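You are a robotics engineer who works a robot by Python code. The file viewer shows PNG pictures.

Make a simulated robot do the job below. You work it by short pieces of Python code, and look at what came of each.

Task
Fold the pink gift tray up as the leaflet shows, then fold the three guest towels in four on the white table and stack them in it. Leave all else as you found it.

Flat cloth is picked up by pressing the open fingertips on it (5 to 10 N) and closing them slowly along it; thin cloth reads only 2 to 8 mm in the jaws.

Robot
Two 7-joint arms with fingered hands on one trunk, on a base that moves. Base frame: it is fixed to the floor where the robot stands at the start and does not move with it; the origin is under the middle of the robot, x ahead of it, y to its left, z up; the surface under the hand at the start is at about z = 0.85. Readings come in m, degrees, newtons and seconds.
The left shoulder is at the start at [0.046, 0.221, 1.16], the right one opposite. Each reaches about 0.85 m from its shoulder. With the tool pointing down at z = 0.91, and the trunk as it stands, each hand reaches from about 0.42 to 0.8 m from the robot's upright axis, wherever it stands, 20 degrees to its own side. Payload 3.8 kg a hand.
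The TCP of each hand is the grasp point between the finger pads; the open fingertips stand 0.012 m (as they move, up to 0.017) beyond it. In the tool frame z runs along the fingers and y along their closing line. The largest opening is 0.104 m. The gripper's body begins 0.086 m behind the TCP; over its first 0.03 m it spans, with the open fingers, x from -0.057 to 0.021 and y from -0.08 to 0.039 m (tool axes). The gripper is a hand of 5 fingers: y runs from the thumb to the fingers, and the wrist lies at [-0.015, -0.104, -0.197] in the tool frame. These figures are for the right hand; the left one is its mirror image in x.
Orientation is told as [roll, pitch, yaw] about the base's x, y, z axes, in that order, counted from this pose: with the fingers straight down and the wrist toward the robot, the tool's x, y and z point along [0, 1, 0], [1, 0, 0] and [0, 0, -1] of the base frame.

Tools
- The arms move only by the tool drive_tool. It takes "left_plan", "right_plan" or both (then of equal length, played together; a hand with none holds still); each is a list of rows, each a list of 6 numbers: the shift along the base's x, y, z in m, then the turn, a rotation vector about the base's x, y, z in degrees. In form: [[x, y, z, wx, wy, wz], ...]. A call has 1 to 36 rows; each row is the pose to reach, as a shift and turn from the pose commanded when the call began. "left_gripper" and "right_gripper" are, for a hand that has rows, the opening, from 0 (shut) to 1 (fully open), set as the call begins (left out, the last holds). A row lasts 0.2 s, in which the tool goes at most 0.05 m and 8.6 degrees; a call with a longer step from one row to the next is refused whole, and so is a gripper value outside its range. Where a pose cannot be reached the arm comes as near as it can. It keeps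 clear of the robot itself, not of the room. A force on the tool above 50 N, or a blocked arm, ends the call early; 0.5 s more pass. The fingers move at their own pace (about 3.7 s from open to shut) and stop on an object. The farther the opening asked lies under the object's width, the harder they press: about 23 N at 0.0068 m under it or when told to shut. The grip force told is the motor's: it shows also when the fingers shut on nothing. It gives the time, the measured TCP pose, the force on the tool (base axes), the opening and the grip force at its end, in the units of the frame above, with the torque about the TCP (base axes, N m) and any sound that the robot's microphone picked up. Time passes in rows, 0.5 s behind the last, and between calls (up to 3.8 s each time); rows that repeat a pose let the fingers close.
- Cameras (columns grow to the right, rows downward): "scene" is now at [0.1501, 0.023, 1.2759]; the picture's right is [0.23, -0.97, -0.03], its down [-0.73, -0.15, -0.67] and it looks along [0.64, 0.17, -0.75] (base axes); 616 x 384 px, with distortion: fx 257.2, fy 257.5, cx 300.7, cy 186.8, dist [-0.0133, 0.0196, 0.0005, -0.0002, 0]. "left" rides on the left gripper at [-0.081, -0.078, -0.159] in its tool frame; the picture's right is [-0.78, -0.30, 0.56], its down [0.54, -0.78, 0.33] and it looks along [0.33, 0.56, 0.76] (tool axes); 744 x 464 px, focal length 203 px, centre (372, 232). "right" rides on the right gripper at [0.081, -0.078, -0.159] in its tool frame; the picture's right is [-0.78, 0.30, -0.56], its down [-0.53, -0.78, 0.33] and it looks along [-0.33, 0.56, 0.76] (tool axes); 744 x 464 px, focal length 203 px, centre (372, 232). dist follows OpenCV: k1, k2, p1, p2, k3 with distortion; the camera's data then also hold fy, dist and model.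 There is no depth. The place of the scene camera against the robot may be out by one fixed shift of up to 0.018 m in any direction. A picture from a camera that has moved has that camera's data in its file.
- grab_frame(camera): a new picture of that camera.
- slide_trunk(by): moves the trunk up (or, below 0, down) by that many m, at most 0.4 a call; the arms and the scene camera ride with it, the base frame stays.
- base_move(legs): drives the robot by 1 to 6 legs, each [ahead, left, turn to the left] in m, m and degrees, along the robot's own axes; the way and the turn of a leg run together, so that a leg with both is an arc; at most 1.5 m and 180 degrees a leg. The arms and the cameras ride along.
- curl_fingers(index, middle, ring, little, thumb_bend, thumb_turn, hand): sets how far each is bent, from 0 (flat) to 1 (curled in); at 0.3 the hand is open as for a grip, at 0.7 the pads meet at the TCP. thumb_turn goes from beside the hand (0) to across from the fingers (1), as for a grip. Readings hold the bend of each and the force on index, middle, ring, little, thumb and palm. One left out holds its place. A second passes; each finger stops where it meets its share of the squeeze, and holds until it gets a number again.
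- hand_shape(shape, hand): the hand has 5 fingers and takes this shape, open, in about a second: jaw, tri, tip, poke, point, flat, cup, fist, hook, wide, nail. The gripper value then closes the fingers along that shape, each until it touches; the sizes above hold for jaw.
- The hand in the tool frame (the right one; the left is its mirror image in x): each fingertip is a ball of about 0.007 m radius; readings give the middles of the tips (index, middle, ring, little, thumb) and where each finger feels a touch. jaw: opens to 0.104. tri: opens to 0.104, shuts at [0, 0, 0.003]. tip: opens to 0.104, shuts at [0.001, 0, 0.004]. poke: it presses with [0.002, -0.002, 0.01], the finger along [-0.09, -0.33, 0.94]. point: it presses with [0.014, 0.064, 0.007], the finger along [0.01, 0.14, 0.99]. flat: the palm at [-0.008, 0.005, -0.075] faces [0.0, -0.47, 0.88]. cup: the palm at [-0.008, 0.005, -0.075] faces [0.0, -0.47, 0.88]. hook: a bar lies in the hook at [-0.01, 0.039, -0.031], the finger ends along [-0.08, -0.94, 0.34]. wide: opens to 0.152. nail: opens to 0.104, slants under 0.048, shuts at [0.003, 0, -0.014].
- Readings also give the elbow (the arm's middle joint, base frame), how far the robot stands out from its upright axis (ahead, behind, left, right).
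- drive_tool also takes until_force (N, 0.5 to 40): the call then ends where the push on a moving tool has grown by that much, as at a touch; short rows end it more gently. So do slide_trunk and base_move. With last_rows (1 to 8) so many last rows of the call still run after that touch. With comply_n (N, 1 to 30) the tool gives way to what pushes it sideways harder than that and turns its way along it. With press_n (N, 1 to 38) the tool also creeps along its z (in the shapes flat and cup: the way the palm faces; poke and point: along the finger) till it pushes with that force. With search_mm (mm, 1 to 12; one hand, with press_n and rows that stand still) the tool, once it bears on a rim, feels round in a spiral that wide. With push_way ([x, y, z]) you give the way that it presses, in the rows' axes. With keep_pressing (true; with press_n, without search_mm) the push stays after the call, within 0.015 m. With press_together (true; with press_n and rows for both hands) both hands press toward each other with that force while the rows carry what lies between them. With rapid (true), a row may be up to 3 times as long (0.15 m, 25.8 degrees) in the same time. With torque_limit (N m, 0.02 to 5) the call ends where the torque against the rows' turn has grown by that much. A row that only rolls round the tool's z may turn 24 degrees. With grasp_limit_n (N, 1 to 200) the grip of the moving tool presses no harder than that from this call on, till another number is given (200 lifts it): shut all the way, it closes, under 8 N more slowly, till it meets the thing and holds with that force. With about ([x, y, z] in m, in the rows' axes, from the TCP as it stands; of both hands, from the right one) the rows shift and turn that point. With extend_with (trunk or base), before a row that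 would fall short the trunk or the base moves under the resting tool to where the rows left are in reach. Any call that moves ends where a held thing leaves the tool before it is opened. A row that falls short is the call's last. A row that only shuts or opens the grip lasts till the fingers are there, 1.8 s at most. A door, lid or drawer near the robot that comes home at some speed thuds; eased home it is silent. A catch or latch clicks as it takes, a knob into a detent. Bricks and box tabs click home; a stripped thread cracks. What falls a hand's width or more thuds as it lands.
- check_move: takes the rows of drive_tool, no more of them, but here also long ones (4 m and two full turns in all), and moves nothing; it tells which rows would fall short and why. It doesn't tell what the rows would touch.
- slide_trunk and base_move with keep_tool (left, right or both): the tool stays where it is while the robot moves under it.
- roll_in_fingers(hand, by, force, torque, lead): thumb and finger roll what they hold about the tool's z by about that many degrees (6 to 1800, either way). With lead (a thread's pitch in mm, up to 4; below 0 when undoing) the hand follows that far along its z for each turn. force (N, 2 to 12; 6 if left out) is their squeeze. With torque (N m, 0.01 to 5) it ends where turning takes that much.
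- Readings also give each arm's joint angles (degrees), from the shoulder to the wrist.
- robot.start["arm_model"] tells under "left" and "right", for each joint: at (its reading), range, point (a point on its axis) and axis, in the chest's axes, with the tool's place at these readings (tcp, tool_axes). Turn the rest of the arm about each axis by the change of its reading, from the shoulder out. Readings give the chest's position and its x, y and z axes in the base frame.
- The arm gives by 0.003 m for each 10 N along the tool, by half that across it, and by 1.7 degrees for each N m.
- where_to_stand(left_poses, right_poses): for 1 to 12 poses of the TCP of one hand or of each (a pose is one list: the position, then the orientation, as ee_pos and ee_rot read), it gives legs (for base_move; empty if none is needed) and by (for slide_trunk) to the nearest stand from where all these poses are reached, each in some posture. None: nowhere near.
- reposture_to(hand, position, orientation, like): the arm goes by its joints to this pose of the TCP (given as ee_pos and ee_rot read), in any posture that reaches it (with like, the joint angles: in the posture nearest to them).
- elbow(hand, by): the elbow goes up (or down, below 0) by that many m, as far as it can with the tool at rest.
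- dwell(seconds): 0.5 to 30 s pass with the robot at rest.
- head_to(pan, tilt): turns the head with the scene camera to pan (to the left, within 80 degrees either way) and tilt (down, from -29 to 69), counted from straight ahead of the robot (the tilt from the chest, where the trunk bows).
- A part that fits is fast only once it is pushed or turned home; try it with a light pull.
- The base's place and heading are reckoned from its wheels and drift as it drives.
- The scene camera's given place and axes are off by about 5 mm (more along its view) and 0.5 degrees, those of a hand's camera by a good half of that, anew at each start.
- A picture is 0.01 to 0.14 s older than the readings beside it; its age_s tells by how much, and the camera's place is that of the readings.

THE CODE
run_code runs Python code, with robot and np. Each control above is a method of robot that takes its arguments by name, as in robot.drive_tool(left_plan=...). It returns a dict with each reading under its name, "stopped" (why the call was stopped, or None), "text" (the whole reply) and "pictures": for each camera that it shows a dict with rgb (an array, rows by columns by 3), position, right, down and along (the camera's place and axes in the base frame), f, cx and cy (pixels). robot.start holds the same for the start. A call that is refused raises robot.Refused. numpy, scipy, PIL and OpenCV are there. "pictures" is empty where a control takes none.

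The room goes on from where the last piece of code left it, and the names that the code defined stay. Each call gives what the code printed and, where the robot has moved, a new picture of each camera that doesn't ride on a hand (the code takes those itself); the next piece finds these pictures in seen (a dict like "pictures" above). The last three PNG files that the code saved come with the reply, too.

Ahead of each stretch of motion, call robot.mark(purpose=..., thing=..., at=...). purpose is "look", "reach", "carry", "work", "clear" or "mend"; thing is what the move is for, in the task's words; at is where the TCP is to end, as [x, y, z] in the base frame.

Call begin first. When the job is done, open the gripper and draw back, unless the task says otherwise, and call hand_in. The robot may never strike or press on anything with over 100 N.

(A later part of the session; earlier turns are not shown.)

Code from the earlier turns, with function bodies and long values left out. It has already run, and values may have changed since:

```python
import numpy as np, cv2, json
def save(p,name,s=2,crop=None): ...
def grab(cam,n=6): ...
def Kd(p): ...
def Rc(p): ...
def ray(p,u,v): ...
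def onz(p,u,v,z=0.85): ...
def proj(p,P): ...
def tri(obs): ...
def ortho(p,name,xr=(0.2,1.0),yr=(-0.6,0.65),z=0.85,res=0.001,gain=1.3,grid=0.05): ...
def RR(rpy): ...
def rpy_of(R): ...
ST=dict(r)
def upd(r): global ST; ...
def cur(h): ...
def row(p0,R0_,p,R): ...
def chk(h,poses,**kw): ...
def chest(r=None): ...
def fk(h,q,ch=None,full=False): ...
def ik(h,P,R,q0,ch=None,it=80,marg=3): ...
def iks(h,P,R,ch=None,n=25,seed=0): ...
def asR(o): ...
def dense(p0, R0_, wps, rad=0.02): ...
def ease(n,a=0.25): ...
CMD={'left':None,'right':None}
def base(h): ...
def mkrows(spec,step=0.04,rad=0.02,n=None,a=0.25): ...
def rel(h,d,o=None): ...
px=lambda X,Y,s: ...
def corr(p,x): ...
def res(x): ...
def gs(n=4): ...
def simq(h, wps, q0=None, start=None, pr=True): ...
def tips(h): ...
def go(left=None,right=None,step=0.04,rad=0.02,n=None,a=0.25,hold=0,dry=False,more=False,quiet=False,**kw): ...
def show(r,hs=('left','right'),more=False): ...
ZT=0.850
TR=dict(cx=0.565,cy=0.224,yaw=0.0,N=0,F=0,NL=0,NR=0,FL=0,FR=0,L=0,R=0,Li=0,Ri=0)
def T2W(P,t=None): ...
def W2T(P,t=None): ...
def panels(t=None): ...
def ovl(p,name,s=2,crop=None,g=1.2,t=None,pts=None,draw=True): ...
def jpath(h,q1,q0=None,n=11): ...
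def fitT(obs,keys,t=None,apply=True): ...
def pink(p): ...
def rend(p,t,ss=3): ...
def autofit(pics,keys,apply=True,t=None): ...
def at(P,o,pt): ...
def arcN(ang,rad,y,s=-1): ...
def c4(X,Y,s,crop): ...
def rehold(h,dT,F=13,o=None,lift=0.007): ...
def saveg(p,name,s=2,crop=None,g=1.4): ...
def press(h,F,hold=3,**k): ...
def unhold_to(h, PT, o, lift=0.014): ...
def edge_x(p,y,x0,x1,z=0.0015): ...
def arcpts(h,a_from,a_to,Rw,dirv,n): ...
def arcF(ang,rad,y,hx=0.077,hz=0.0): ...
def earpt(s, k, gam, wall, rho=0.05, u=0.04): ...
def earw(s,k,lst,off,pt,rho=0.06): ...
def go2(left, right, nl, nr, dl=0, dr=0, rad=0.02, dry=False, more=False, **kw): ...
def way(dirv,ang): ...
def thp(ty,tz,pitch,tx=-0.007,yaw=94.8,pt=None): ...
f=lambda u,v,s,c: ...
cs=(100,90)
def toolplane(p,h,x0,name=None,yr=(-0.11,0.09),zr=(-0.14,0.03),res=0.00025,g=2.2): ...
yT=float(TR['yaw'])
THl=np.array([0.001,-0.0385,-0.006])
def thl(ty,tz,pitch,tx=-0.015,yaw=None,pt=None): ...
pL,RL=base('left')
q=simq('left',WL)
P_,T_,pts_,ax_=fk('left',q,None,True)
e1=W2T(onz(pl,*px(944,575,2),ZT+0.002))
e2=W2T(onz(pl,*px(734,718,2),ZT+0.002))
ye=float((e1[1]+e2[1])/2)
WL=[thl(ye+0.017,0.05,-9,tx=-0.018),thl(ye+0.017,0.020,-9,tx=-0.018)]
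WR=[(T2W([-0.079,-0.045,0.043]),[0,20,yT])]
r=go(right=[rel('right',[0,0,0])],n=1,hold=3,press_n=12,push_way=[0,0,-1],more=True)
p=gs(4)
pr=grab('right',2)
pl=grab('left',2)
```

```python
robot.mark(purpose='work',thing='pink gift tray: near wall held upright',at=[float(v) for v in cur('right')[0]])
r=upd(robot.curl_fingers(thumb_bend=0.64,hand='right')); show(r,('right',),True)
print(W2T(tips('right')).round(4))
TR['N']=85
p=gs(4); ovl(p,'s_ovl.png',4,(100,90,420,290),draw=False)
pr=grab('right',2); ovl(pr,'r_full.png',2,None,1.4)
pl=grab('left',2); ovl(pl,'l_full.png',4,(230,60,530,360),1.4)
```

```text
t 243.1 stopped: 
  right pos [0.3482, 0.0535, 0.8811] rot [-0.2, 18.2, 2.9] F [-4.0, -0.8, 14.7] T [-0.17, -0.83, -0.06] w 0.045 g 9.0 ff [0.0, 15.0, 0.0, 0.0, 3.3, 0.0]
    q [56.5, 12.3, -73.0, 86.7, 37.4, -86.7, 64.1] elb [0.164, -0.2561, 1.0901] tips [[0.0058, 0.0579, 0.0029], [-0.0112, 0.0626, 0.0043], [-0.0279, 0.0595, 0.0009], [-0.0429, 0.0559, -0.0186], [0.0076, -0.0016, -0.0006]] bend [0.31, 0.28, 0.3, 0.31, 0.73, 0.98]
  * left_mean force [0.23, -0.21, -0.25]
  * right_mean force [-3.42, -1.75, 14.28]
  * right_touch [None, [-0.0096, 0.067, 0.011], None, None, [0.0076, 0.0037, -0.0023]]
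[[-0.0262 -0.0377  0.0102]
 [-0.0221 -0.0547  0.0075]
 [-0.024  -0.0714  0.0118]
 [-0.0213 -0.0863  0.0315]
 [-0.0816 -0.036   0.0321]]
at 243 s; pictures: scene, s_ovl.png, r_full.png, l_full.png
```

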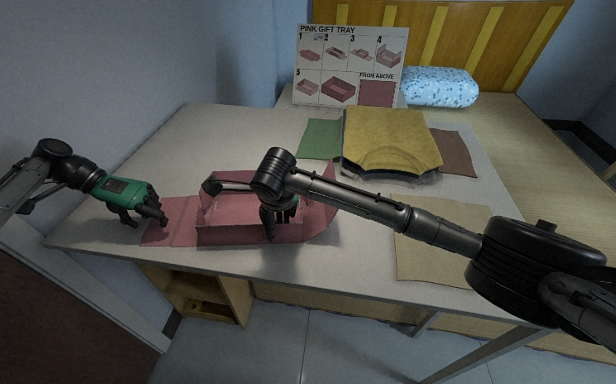

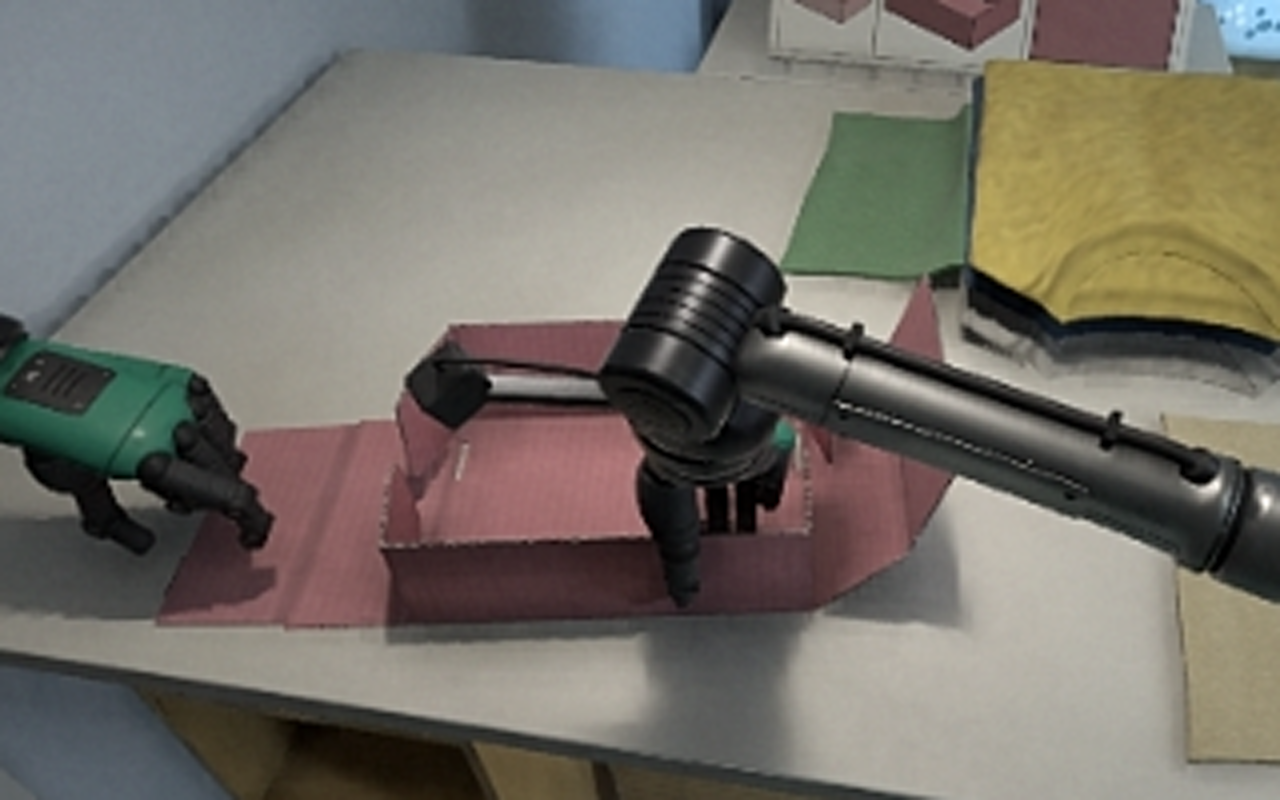

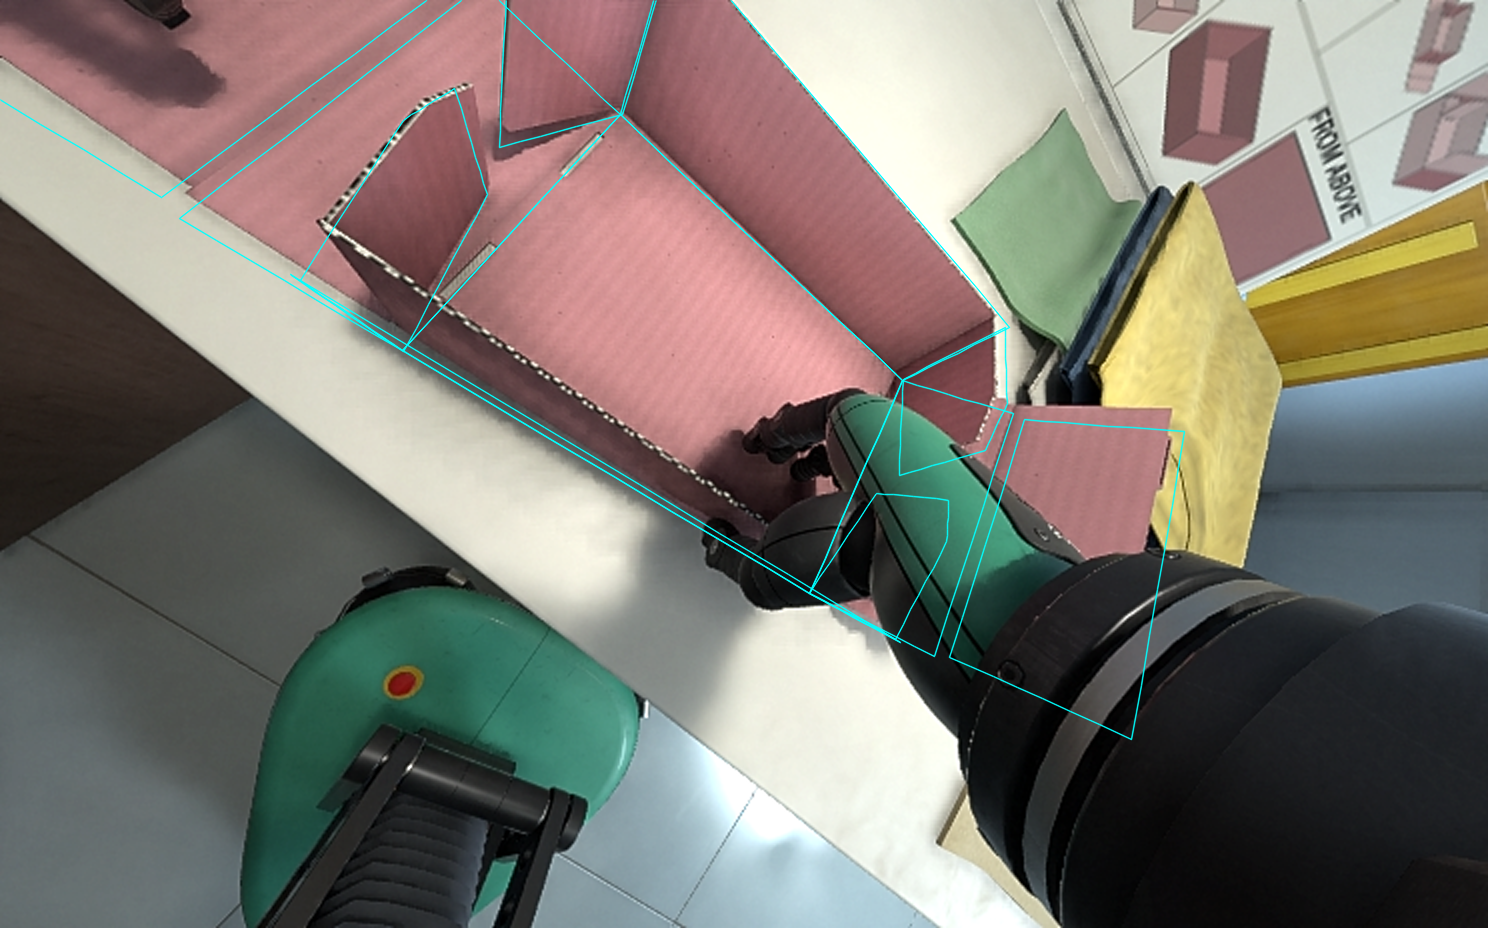

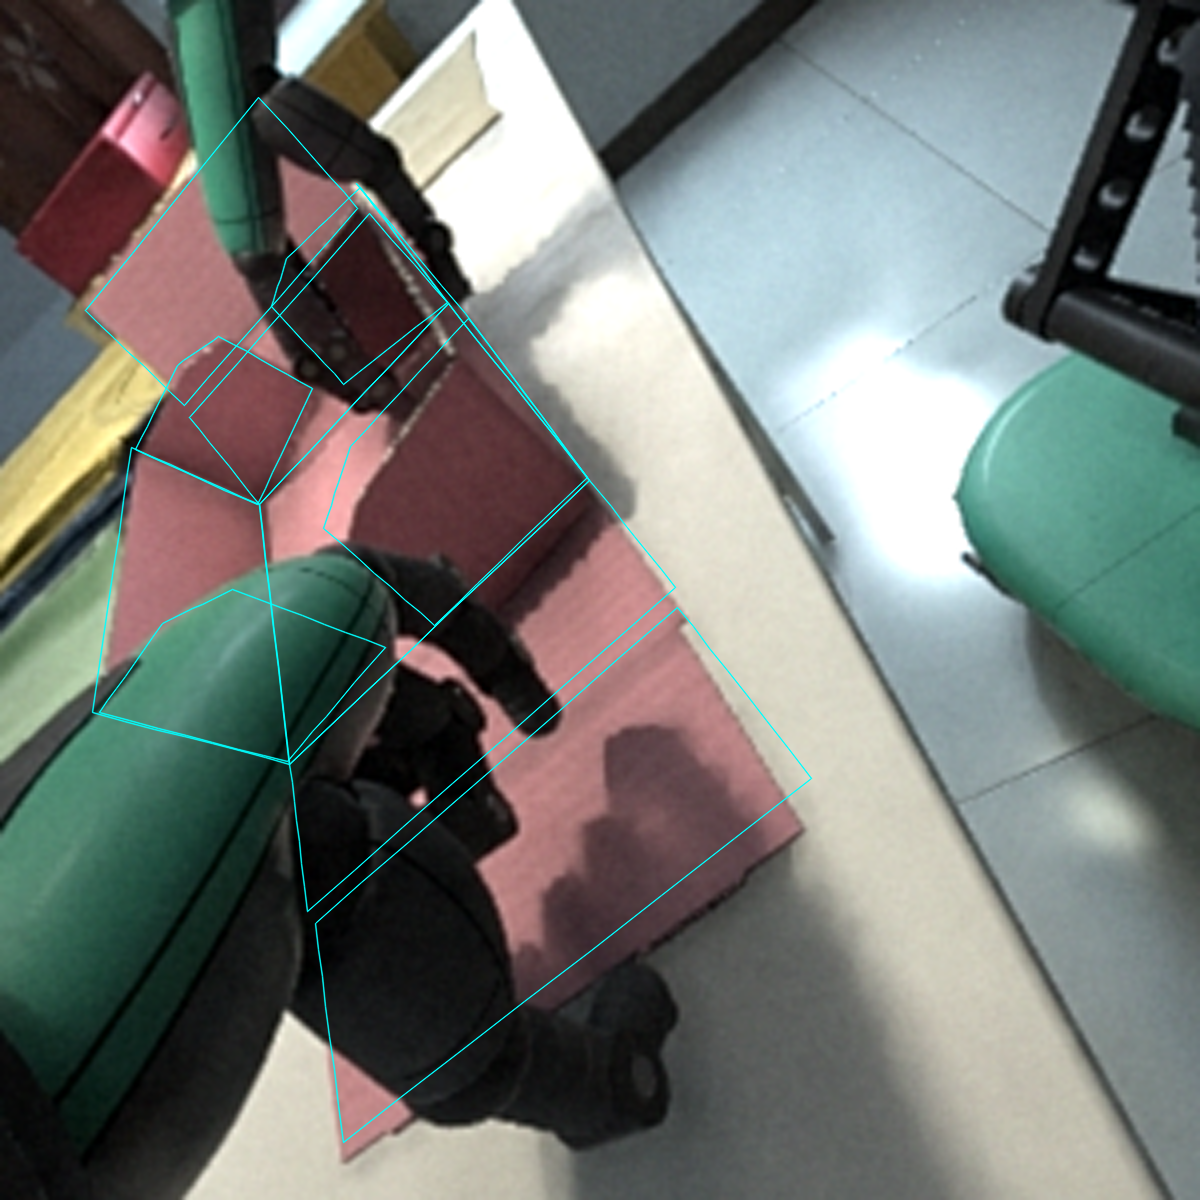

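```python
cl=(230,60)
obs=[(p,f(156,625,4,cs),'Li',2),(p,f(244,432,4,cs),'Li',1),(p,f(286,629,4,cs),'L',2),(p,f(360,421,4,cs),'L',1),(p,f(382,547,4,cs),'N',1),(p,f(809,533,4,cs),'N',2),(p,f(450,325,4,cs),'F',1),(p,f(817,609,4,cs),'base',2),(p,f(926,274,4,cs),'Ri',1),(p,f(914,548,4,cs),'R',2)]
TR['N']=90
t_s=fitT(obs,['cx','cy','yaw','N','F','R','Ri'])
e1=onz(pl,*f(804,829,4,cl),ZT+0.002); e2=onz(pl,*f(344,1162,4,cl),ZT+0.002); print('left cam flap corners',W2T(e1).round(4),W2T(e2).round(4))
print(W2T(tips('left')).round(4))
ovl(p,'s_ovl.png',4,(100,90,420,290)); ovl(pr,'r_full.png',2,None,1.4)
```

```text
{'cx': np.float64(0.4313), 'cy': np.float64(0.1077), 'yaw': np.float64(2.8312), 'N': np.float64(88.5141), 'F': np.float64(74.6351), 'R': np.float64(39.6229), 'Ri': np.float64(35.3424)} res [-1.   0.7  0.6 -0.3  0.5 -0.6  0.7  0.7 -0.9  0.1  1.  -0.5  0.   0.
 -1.  -0.8  0.3 -1.4  0.   1.4]
left cam flap corners [-0.0757  0.268   0.002 ] [0.0718 0.2642 0.002 ]
[[-0.0392  0.2083  0.0277]
 [-0.0215  0.2544  0.0633]
 [-0.0063  0.2563  0.0719]
 [ 0.0048  0.2552  0.0776]
 [-0.0274  0.2815  0.0167]]
at 243 s; pictures: s_ovl.png, r_full.png
```

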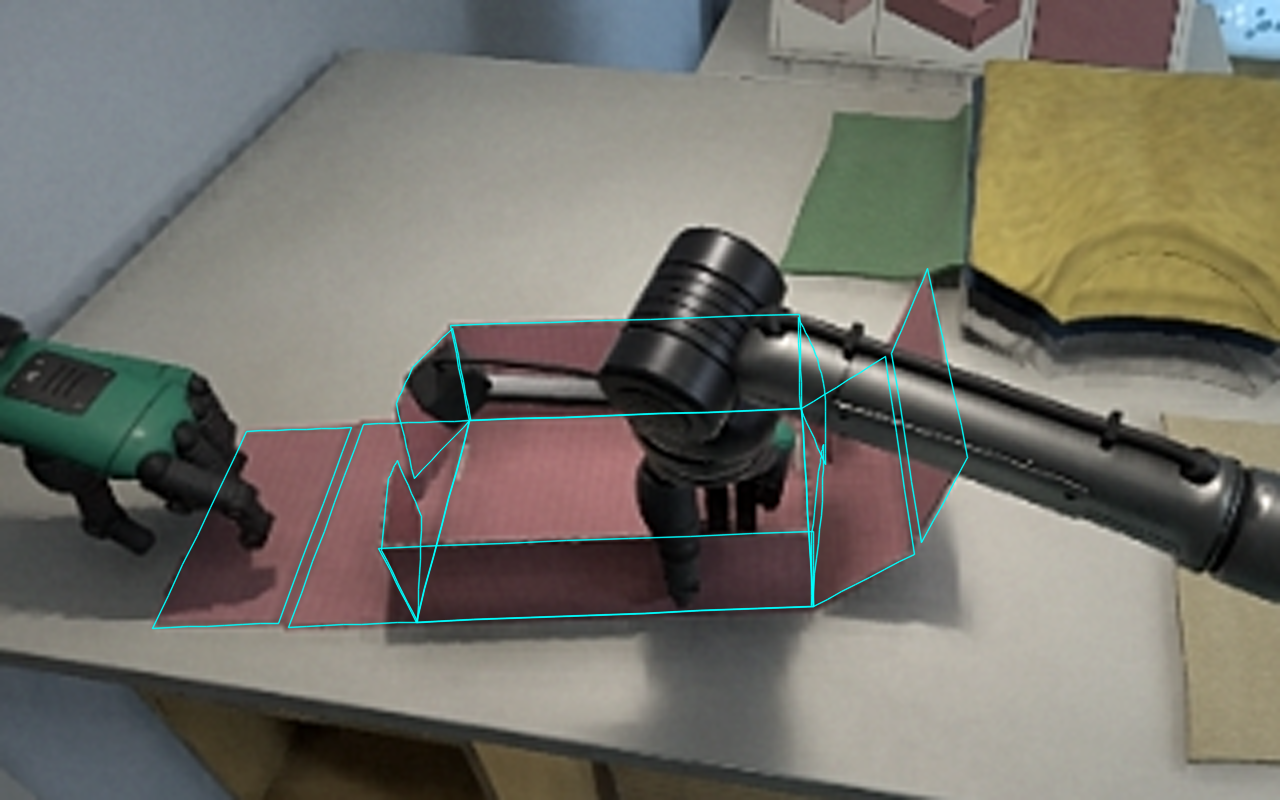

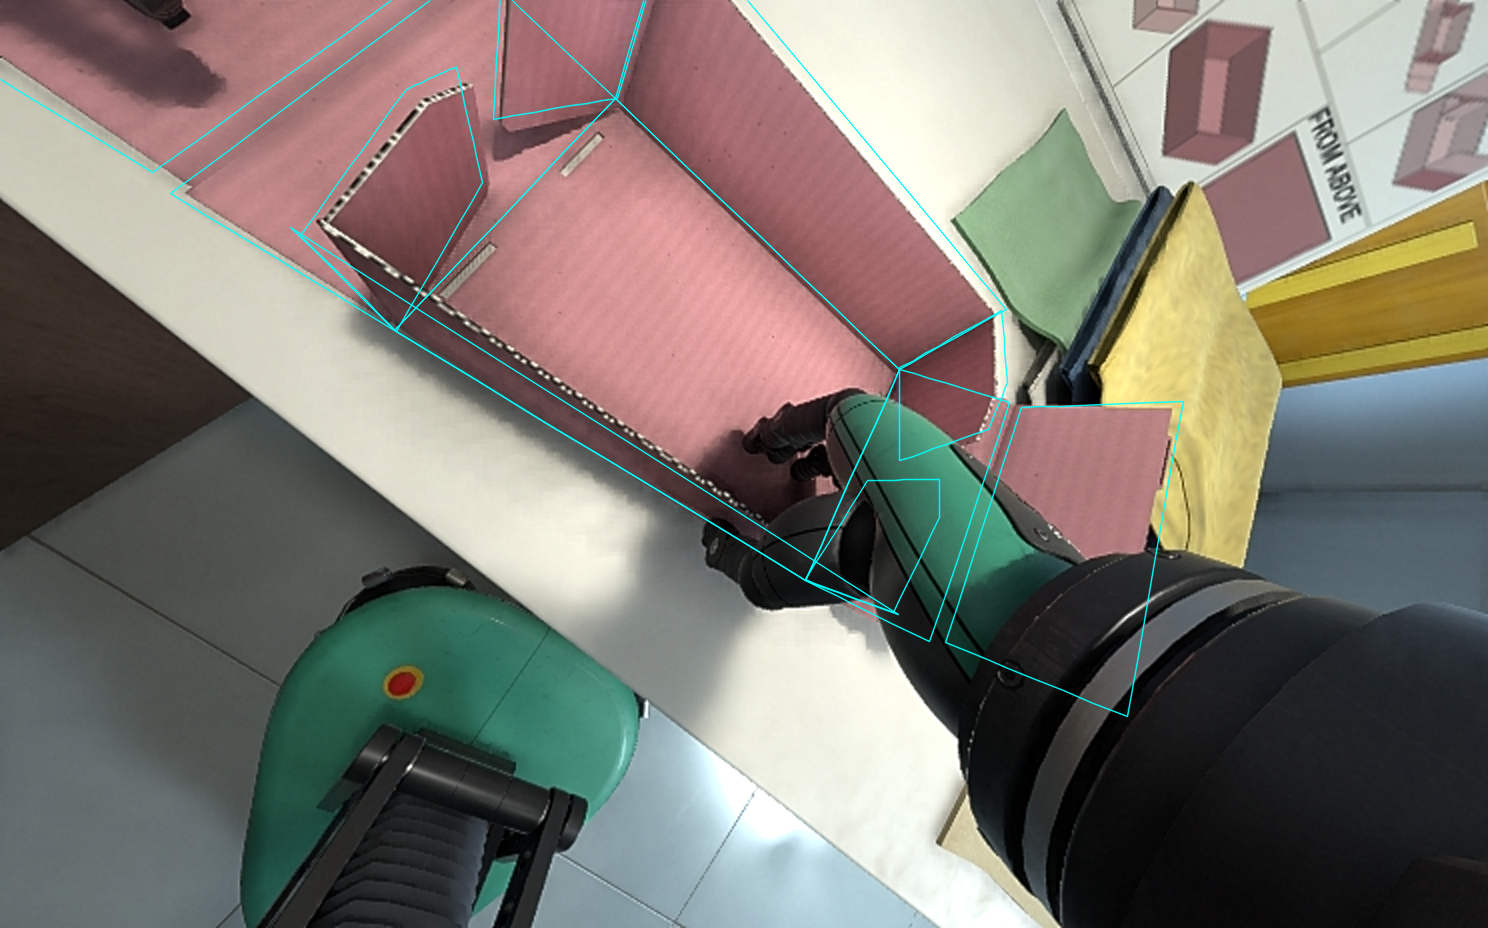

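```python
yT=float(TR['yaw']); dX=T2W([1,0,0])-T2W([0,0,0]); dY=T2W([0,1,0])-T2W([0,0,0])
CMD['right']=None
r=press('right',16,hold=2)
robot.mark(purpose='reach',thing='pink gift tray: left flap edge',at=[float(v) for v in base('left')[0]+0.010*dX-0.01*dY+[0,0,-0.009]])
r=go(left=[rel('left',0.010*dX+[0,0,-0.005]),rel('left',0.010*dX+[0,0,-0.02])],n=6,rad=0.003,until_force=2)
print(W2T(tips('left'))[4].round(4))
r=go(left=[rel('left',[0,0,0])],n=1,hold=2,press_n=3.5,push_way=[0,0,-1])
print(W2T(tips('left'))[4].round(4))
r=go(left=[rel('left',-0.022*dY)],n=8,until_force=5,more=True)
print(W2T(tips('left'))[4].round(4)); show(r,('right',))
p=gs(4); ovl(p,'s_ovl.png',4,(100,90,420,290))
pl=grab('left',2); ovl(pl,'l_full.png',4,(230,100,530,380),1.6,draw=False)
```

```text
t 244.4 stopped: stopped in row 3 (right hand): the held thing left the tool; the commanded pose is now the measured one
  right pos [0.3514, 0.0527, 0.8813] rot [-0.2, 17.5, 2.8] F [-0.2, 0.3, 2.7] T [-0.07, -0.14, 0.01] w 0.0608 g 1.6 ff [0.0, 2.5, 0.0, 0.0, 0.3, 0.0]
  * left_mean force [0.25, -0.21, -0.24]
  * right_mean force [-3.1, -0.67, 14.94]
  * right_touch [None, [-0.0104, 0.0702, 0.0111], None, None, [0.0033, -0.0211, -0.0326]]
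t 245.4 stopped: stopped in row 4 (right hand): the held thing left the tool; the commanded pose is now the measured one
  left pos [0.3972, 0.349, 0.8587] rot [-0.3, -9.3, -96.6] F [0.3, -0.1, -0.4] T [-0.02, 0.05, -0.04] w 0.0606 g 0.0 ff [0.0, 0.0, 0.1, 0.0, 0.0, 0.1]
  * right_touch [None, [-0.0118, 0.0714, 0.0096], None, None, None]
[-0.016   0.2807  0.0078]
t 246.2 stopped: 
  left pos [0.3978, 0.3496, 0.8569] rot [-0.2, -9.1, -96.6] F [-0.5, 0.1, 3.4] T [0.15, 0.0, 0.0] w 0.0603 g 0.0 ff [0.1, 0.0, 0.1, 0.1, 3.6, 0.0]
  * left_mean force [-0.17, 0.0, 1.65]
  * left_touch [None, None, None, None, [0.0026, -0.037, 0.0037]]
  * right_mean force [-0.13, 0.26, 1.33]
  * right_touch [None, [-0.0123, 0.072, 0.0097], None, None, None]
[-0.0151  0.2809  0.0062]
t 248.1 stopped: 
  left pos [0.3991, 0.3289, 0.8566] rot [-0.2, -8.9, -96.5] F [-0.1, 2.2, 4.0] T [0.15, -0.01, 0.01] w 0.0601 g 0.0 ff [0.0, 0.1, 0.1, 0.0, 5.0, 0.1]
    q [46.9, 34.6, -23.9, 42.1, 84.8, -97.9, -107.4] elb [0.1171, 0.377, 1.0972] tips [[0.0001, 0.0368, -0.0043], [0.0099, -0.0052, -0.0472], [0.0245, -0.0082, -0.0564], [0.0356, -0.008, -0.0622], [0.0001, -0.0378, -0.0053]] bend [0.5, 0.93, 0.95, 0.96, 0.38, 1.0]
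  * left_touch [None, None, None, None, [0.0042, -0.0376, 0.004]]
  * right_touch [None, [-0.0107, 0.0709, 0.0112], None, None, None]
[-0.0149  0.2602  0.006 ]
t 248.1 stopped: 
  right pos [0.351, 0.0529, 0.8815] rot [-0.2, 17.5, 2.9] F [-0.1, -0.1, 1.1] T [-0.05, -0.04, -0.02] w 0.0598 g 0.6 ff [0.0, 0.7, 0.0, 0.0, 0.1, 0.0]
  * left_touch [None, None, None, None, [0.0042, -0.0376, 0.004]]
  * right_touch [None, [-0.0107, 0.0709, 0.0112], None, None, None]
at 248 s; pictures: scene, s_ovl.png, l_full.png
```

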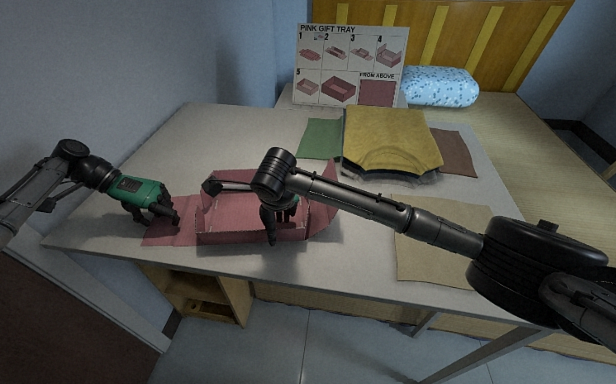

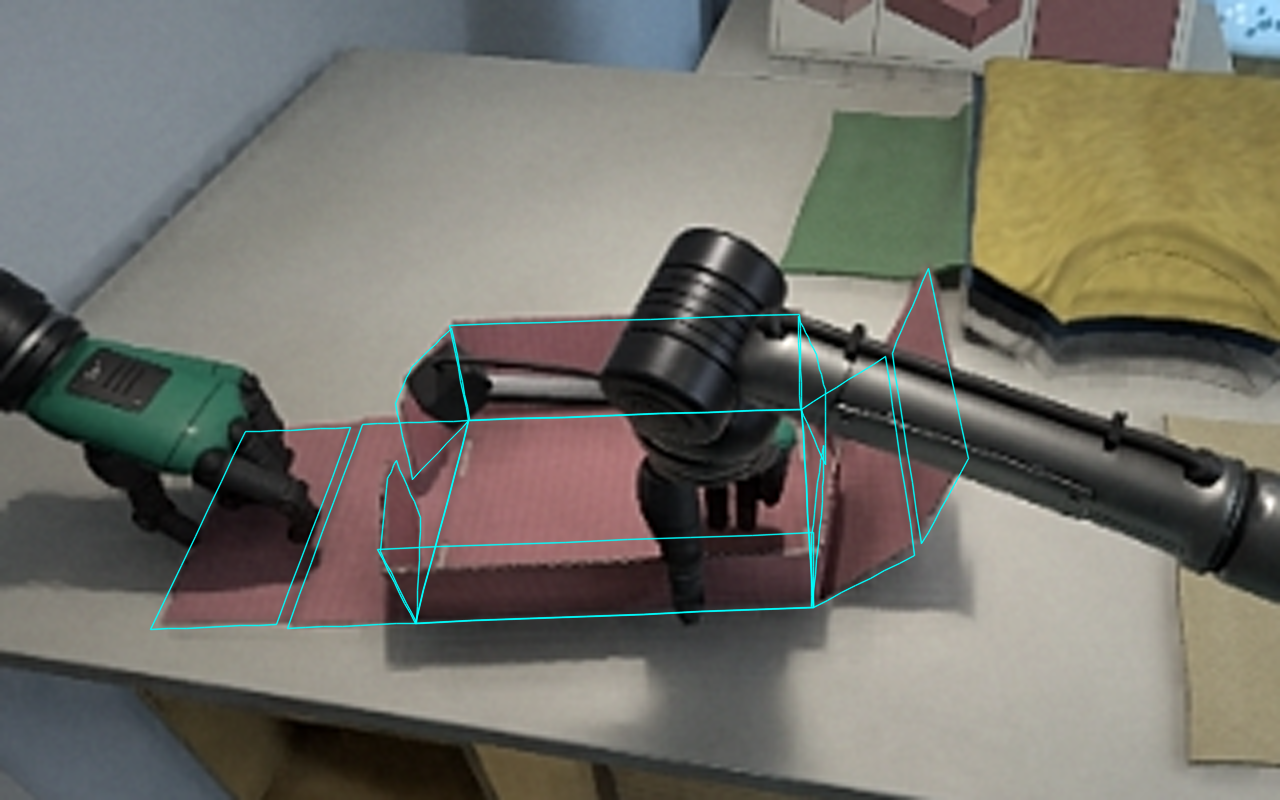

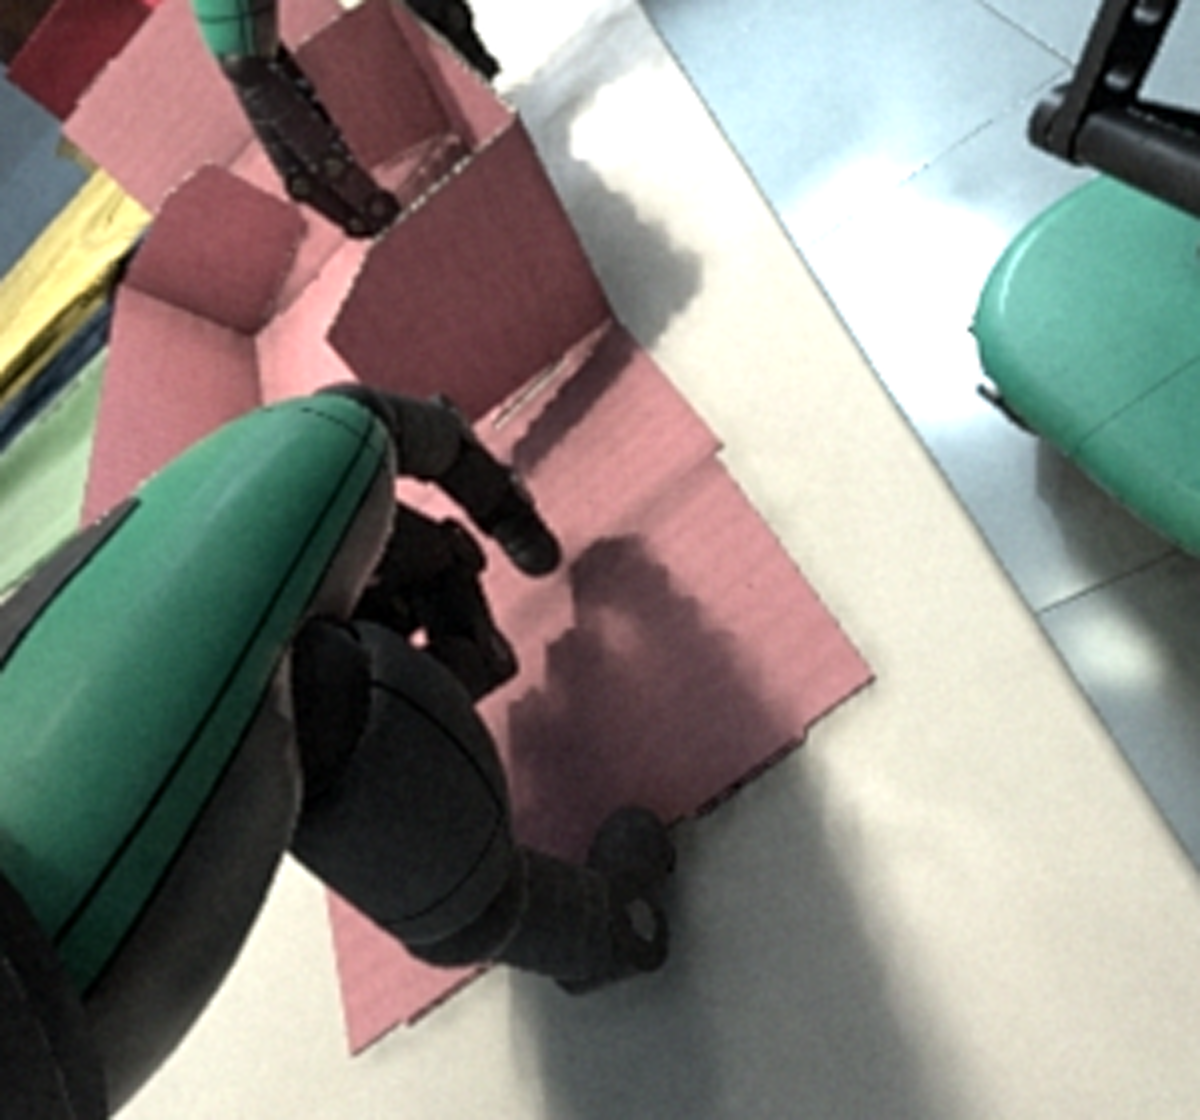

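```python
CMD['right']=None
robot.mark(purpose='work',thing='pink gift tray: hold the base down',at=[float(v) for v in cur('right')[0]])
r=press('right',16,hold=3,more=True)
print(W2T(tips('right')).round(4)); show(r,('left',))
```

```text
t 249.4 stopped: 
  right pos [0.3529, 0.0539, 0.8788] rot [-0.2, 15.7, 2.8] F [-1.7, -1.3, 14.2] T [-0.14, -0.85, -0.08] w 0.0588 g 6.9 ff [0.1, 13.9, 0.0, 0.0, 0.6, 0.0]
    q [56.1, 12.7, -73.6, 87.6, 34.8, -85.6, 65.2] elb [0.1631, -0.258, 1.0892] tips [[0.0058, 0.0579, 0.0029], [-0.0111, 0.0648, 0.0027], [-0.0279, 0.0595, 0.0009], [-0.0429, 0.0559, -0.0186], [0.0042, -0.0147, 0.0024]] bend [0.31, 0.27, 0.3, 0.31, 0.65, 0.99]
  * left_mean force [1.05, 2.15, 3.61]
  * left_touch [None, None, None, None, [0.0039, -0.0377, 0.0036]]
  * right_mean force [-1.05, -0.96, 10.93]
  * right_still pressing with 16
  * right_touch [None, [-0.0105, 0.0681, 0.0096], None, None, [0.0038, -0.0207, -0.0356]]
[[-0.026  -0.0441  0.0103]
 [-0.0193 -0.061   0.0087]
 [-0.0239 -0.0777  0.0119]
 [-0.0221 -0.0927  0.0317]
 [-0.0957 -0.0456  0.0305]]
t 249.4 stopped: 
  left pos [0.3985, 0.3283, 0.8574] rot [0.0, -8.9, -96.6] F [1.7, 2.7, 3.3] T [0.15, -0.02, -0.06] w 0.0603 g 0.0 ff [0.0, 0.0, 0.0, 0.0, 5.7, 0.1]
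  * left_mean force [1.05, 2.15, 3.61]
  * left_touch [None, None, None, None, [0.0039, -0.0377, 0.0036]]
  * right_mean force [-1.05, -0.96, 10.93]
  * right_still pressing with 16
  * right_touch [None, [-0.0105, 0.0681, 0.0096], None, None, [0.0038, -0.0207, -0.0356]]
at 249 s; pictures: scene
```

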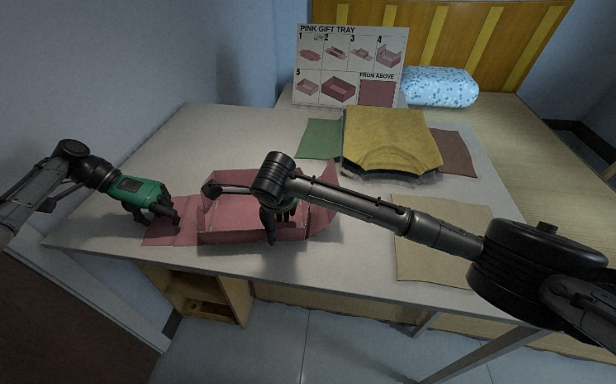

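```python
robot.mark(purpose='work',thing='pink gift tray: left flap',at=[float(v) for v in base('left')[0]-0.027*dY+[0,0,0.058]])
r=go(left=[rel('left',[0,0,0])],n=1,hold=2,press_n=6,push_way=way(-dY,5))
print(W2T(tips('left'))[4].round(4))
if not r['stopped']:
    r=go(left=arcpts('left',0,20,0.076,dY,5),n=8,rad=0.003,press_n=6,push_way=way(-dY,10))
    print(W2T(tips('left'))[4].round(4)); show(r,('right',))
p=gs(4); ovl(p,'s_ovl.png',4,(100,90,420,290))
pl=grab('left',2); ovl(pl,'l_full.png',4,(230,100,530,380),1.6,draw=False)
```

```text
t 250.2 stopped: stopped in row 2 (right hand): the held thing left the tool; the commanded pose is now the measured one
  left pos [0.3987, 0.3286, 0.8567] rot [0.1, -8.7, -96.6] F [1.3, 2.2, 0.3] T [0.04, 0.0, -0.04] w 0.0603 g 0.1 ff [0.0, 0.0, 0.0, 0.0, 2.9, 0.0]
  * left_mean force [1.71, 2.79, 3.18]
  * left_touch [None, None, None, None, [0.002, -0.037, 0.0038]]
  * right_mean force [-1.43, -1.17, 14.22]
  * right_still pressing with 16
  * right_touch [None, [-0.0097, 0.0683, 0.011], None, None, None]
[-0.0162  0.2608  0.0063]
at 250 s; pictures: scene, s_ovl.png, l_full.png
```

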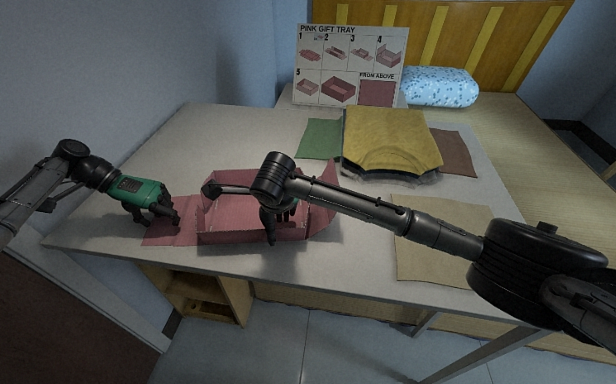

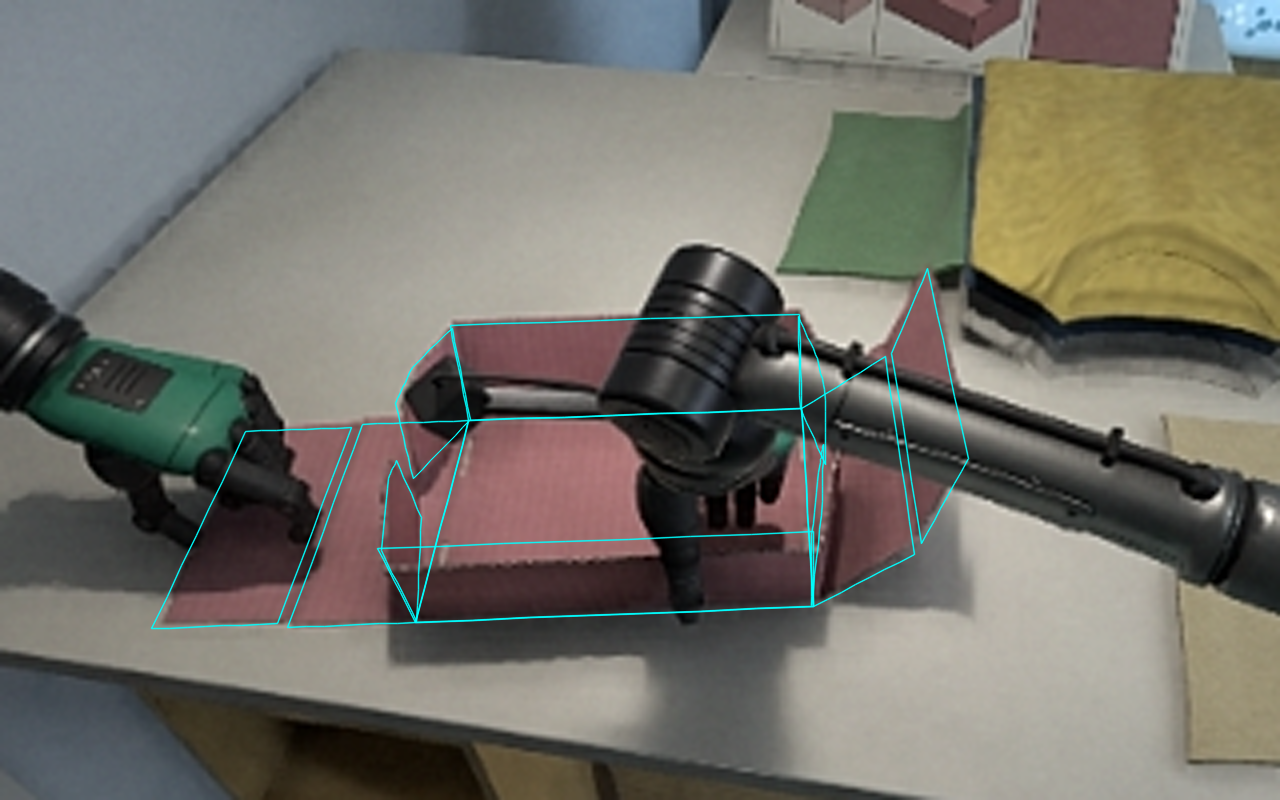

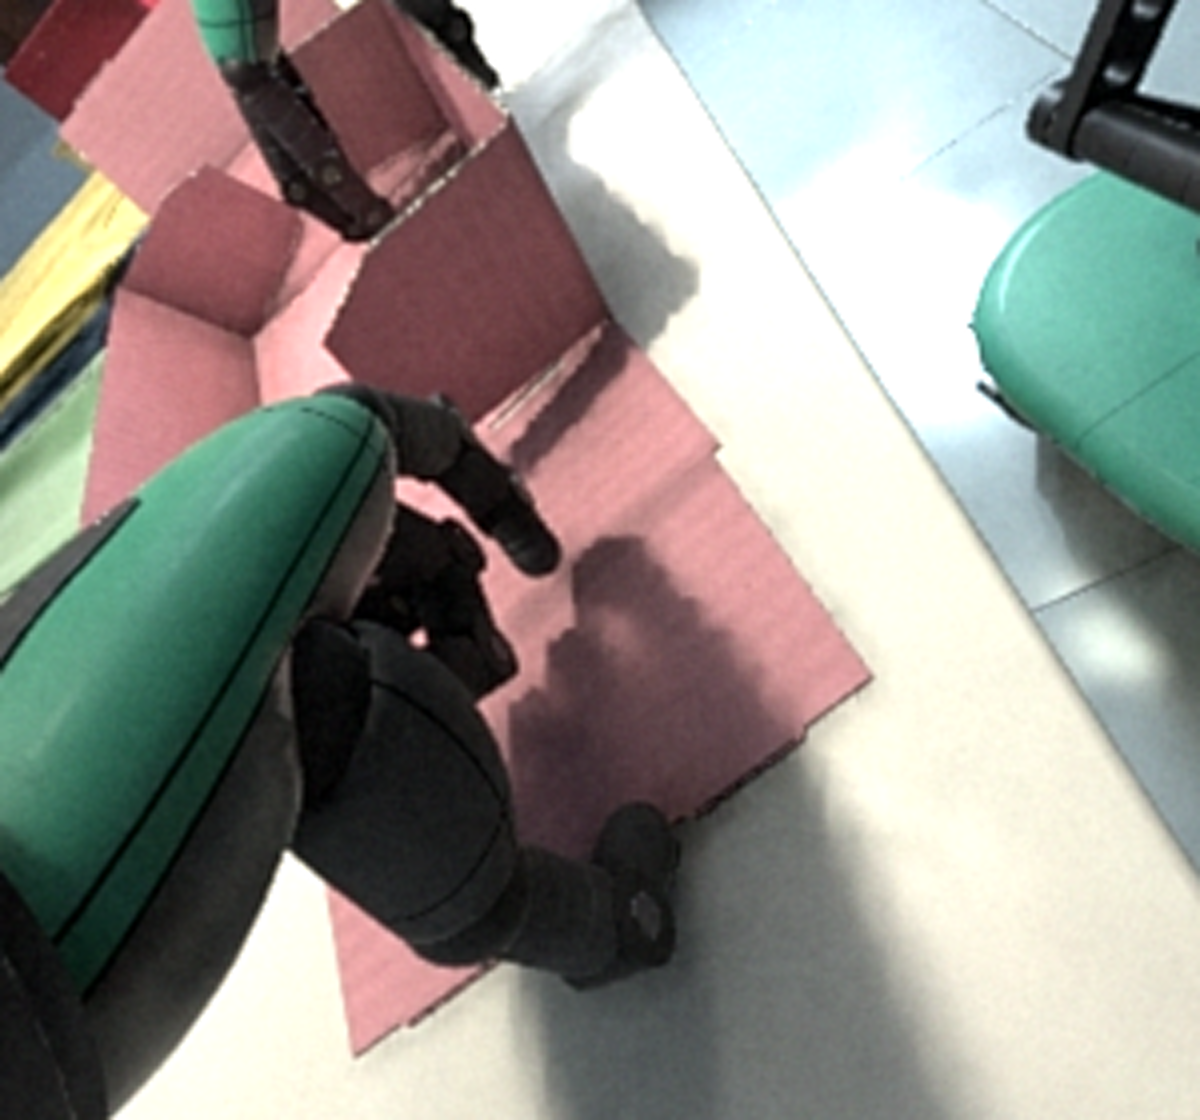

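```python
show(ST,more=True); print(ST['text'][:1500])
obs=[(p,f(163,622,4,cs),'Li',2),(p,f(292,624,4,cs),'L',2),(p,f(364,418,4,cs),'L',1),(p,f(383,571,4,cs),'N',1),(p,f(817,553,4,cs),'N',2),(p,f(454,323,4,cs),'F',1),(p,f(800,310,4,cs),'F',2),(p,f(819,604,4,cs),'base',2),(p,f(925,270,4,cs),'Ri',1),(p,f(916,544,4,cs),'R',2)]
t_s=fitT(obs,['cx','cy','yaw','N','F','R','Ri'])
```

```text
t 250.2 stopped: stopped in row 2 (right hand): the held thing left the tool; the commanded pose is now the measured one
  left pos [0.3987, 0.3286, 0.8567] rot [0.1, -8.7, -96.6] F [1.3, 2.2, 0.3] T [0.04, 0.0, -0.04] w 0.0603 g 0.1 ff [0.0, 0.0, 0.0, 0.0, 2.9, 0.0]
    q [46.7, 34.7, -23.9, 42.3, 84.7, -97.8, -107.5] elb [0.1171, 0.377, 1.0972] tips [[0.0001, 0.0368, -0.0043], [0.0099, -0.0052, -0.0472], [0.0245, -0.0082, -0.0564], [0.0356, -0.008, -0.0622], [-0.001, -0.0385, -0.0055]] bend [0.5, 0.93, 0.95, 0.96, 0.38, 1.0]
  right pos [0.3534, 0.054, 0.8785] rot [-0.2, 15.6, 2.7] F [-1.5, -1.5, 15.2] T [-0.15, -0.87, -0.09] w 0.0598 g 7.7 ff [0.1, 14.9, 0.0, 0.0, 0.1, 0.0]
    q [56.1, 12.7, -73.7, 87.6, 34.7, -85.5, 65.2] elb [0.1631, -0.258, 1.0892] tips [[0.0058, 0.0579, 0.0029], [-0.0111, 0.0648, 0.0027], [-0.0279, 0.0595, 0.0009], [-0.0429, 0.0559, -0.0186], [0.004, -0.0166, 0.0027]] bend [0.31, 0.27, 0.3, 0.31, 0.64, 0.99]
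  * left_mean force [1.71, 2.79, 3.18]
  * left_touch [None, None, None, None, [0.002, -0.037, 0.0038]]
  * right_mean force [-1.43, -1.17, 14.22]
  * right_still pressing with 16
  * right_touch [None, [-0.0097, 0.0683, 0.011], None, None, None]
t: 250.2
left_ee_pos: [0.3987, 0.3286, 0.8567]
left_ee_rot: [0.1, -8.7, -96.6]
left_contact_force: [1.3, 2.2, 0.3]
left_mean force: [1.71, 2.79, 3.18]
left_torque: [0.04, 0.0, -0.04]
left_gripper_width: 0.0603
left_grasp_force: 0.1
left_shape: nail
left_bend: [0.5, 0.93, 0.95, 0.96, 0.38, 1.0]
left_finger forces: [0.0, 0.0, 0.0, 0.0, 2.9, 0.0]
left_fingertips: [[0.0001, 0.0368, -0.0043], [0.0099, -0.0052, -0.0472], [0.0245, -0.0082, -0.0564], [0.0356, -0.008, -0.0622], [-0.001, -0.0385, -0.0055]]
left_touch: [-, -, -, -, [0.002, -0.037, 0.0038]]
left_joint angles: [46.7, 34.7, -23.9, 42.3, 84.7, -97.8, -107.5]
left_elbow: [0.1171, 0.377, 1.0972]
right_ee_pos: [0.3534, 0.054, 0.8785]
right_ee_rot: [-0.2, 15.6, 2.7]
right_contact_force: [-1.5, -1.5, 15.2]
right_mean force: [-1.43, -1.17, 14.22]
right_still pressing with: 16
right_torque: [-0.15, -0.87, -0.09]
right_gripper_width: 0.0598
right_grasp_force: 7.7
right_shape: fingers
right_bend: [0.31, 0.27, 0.3, 0.31, 0.64, 0.99]
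right_finger forces: [0.1, 14.9, 0.0, 0.0, 0.1, 0.0]
right_fingertips: [[0.0058, 0.0579, 0.0029], [-0.0111, 0.0648, 0.0027], [-0.0279, 0.0595, 0.0009], [-0.0429, 0.0559, -0.0186], [0.004, -0.0166, 0.0027]]
right_touch: [-, [-0.0097, 0.0683, 0.011], -, -, -]
right_joint angles: [56.1, 12.7, -73.7, 87.6, 34.7, -85.5, 65.2]
right_elbow: [0.1631, -0.258, 1.0892]
left joints allow a turn about the tool's z of: [20.0, -260.0]
trunk travel left (down, up): [-0.328, 0.129]
robot x, y, heading: [-0.0996, 0.0011, 0
{'cx': np.float64(0.4349), 'cy': np.float64(0.1052), 'yaw': np.float64(2.9207), 'N': np.float64(75.6401), 'F': np.float64(75.3295), 'R': np.float64(39.7877), 'Ri': np.float64(37.2602)} res [-1.3  0.4  0.5 -0.4  0.7  0.6 -1.3 -0.2  0.7 -0.1 -0.  -0.2  0.7  0.1
 -0.5 -0.8  0.3 -1.7  0.5  1. ]
at 250 s; pictures: none, as the robot has not moved
```

```python
yT=float(TR['yaw']); dX=T2W([1,0,0])-T2W([0,0,0]); dY=T2W([0,1,0])-T2W([0,0,0])
robot.mark(purpose='work',thing='pink gift tray: left flap',at=[float(v) for v in base('left')[0]-0.027*dY+[0,0,0.058]])
r=go(left=[rel('left',[0,0,0])],n=1,hold=2,press_n=6,push_way=way(-dY,8))
print(W2T(tips('left'))[4].round(4))
if not r['stopped']:
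    r=go(left=arcpts('left',0,20,0.076,dY,5),n=8,rad=0.003,press_n=6,push_way=way(-dY,10))
    print(W2T(tips('left'))[4].round(4)); show(r,('right',))
p=gs(4); ovl(p,'s_ovl.png',4,(100,90,420,290))
pl=grab('left',2); ovl(pl,'l_full.png',4,(230,100,530,380),1.6,draw=False)
```

```text
t 251.3 stopped: 
  left pos [0.3985, 0.3273, 0.8572] rot [0.0, -8.7, -96.5] F [-0.5, 3.6, 1.7] T [0.12, -0.01, 0.03] w 0.0603 g 0.1 ff [0.0, 0.0, 0.0, 0.0, 5.0, 0.1]
  * left_mean force [0.49, 3.13, 0.66]
  * left_touch [None, None, None, None, [0.0016, -0.0381, 0.0039]]
  * right_mean force [-1.53, -1.52, 14.89]
  * right_still pressing with 16
  * right_touch [None, [-0.0104, 0.0684, 0.0108], None, None, None]
[-0.0193  0.2627  0.0067]
t 253.2 stopped: 
  left pos [0.3986, 0.3243, 0.8828] rot [0.0, -8.5, -96.3] F [-1.1, 7.4, 1.7] T [0.16, -0.01, 0.08] w 0.0603 g 0.1 ff [0.0, 0.0, 0.1, 0.1, 8.0, 0.0]
  * left_touch [None, None, None, None, [0.0039, -0.037, 0.0027]]
  * right_still pressing with 16
  * right_touch [None, [-0.0092, 0.0683, 0.0101], None, None, None]
[-0.0186  0.2586  0.0331]
t 253.2 stopped: 
  right pos [0.3532, 0.0546, 0.8781] rot [-0.3, 15.5, 2.6] F [-1.1, -2.0, 15.0] T [-0.18, -0.91, -0.14] w 0.0601 g 6.8 ff [0.1, 14.8, 0.1, 0.0, 0.1, 0.0]
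  * left_touch [None, None, None, None, [0.0039, -0.037, 0.0027]]
  * right_still pressing with 16
  * right_touch [None, [-0.0092, 0.0683, 0.0101], None, None, None]
at 253 s; pictures: scene, s_ovl.png, l_full.png
```

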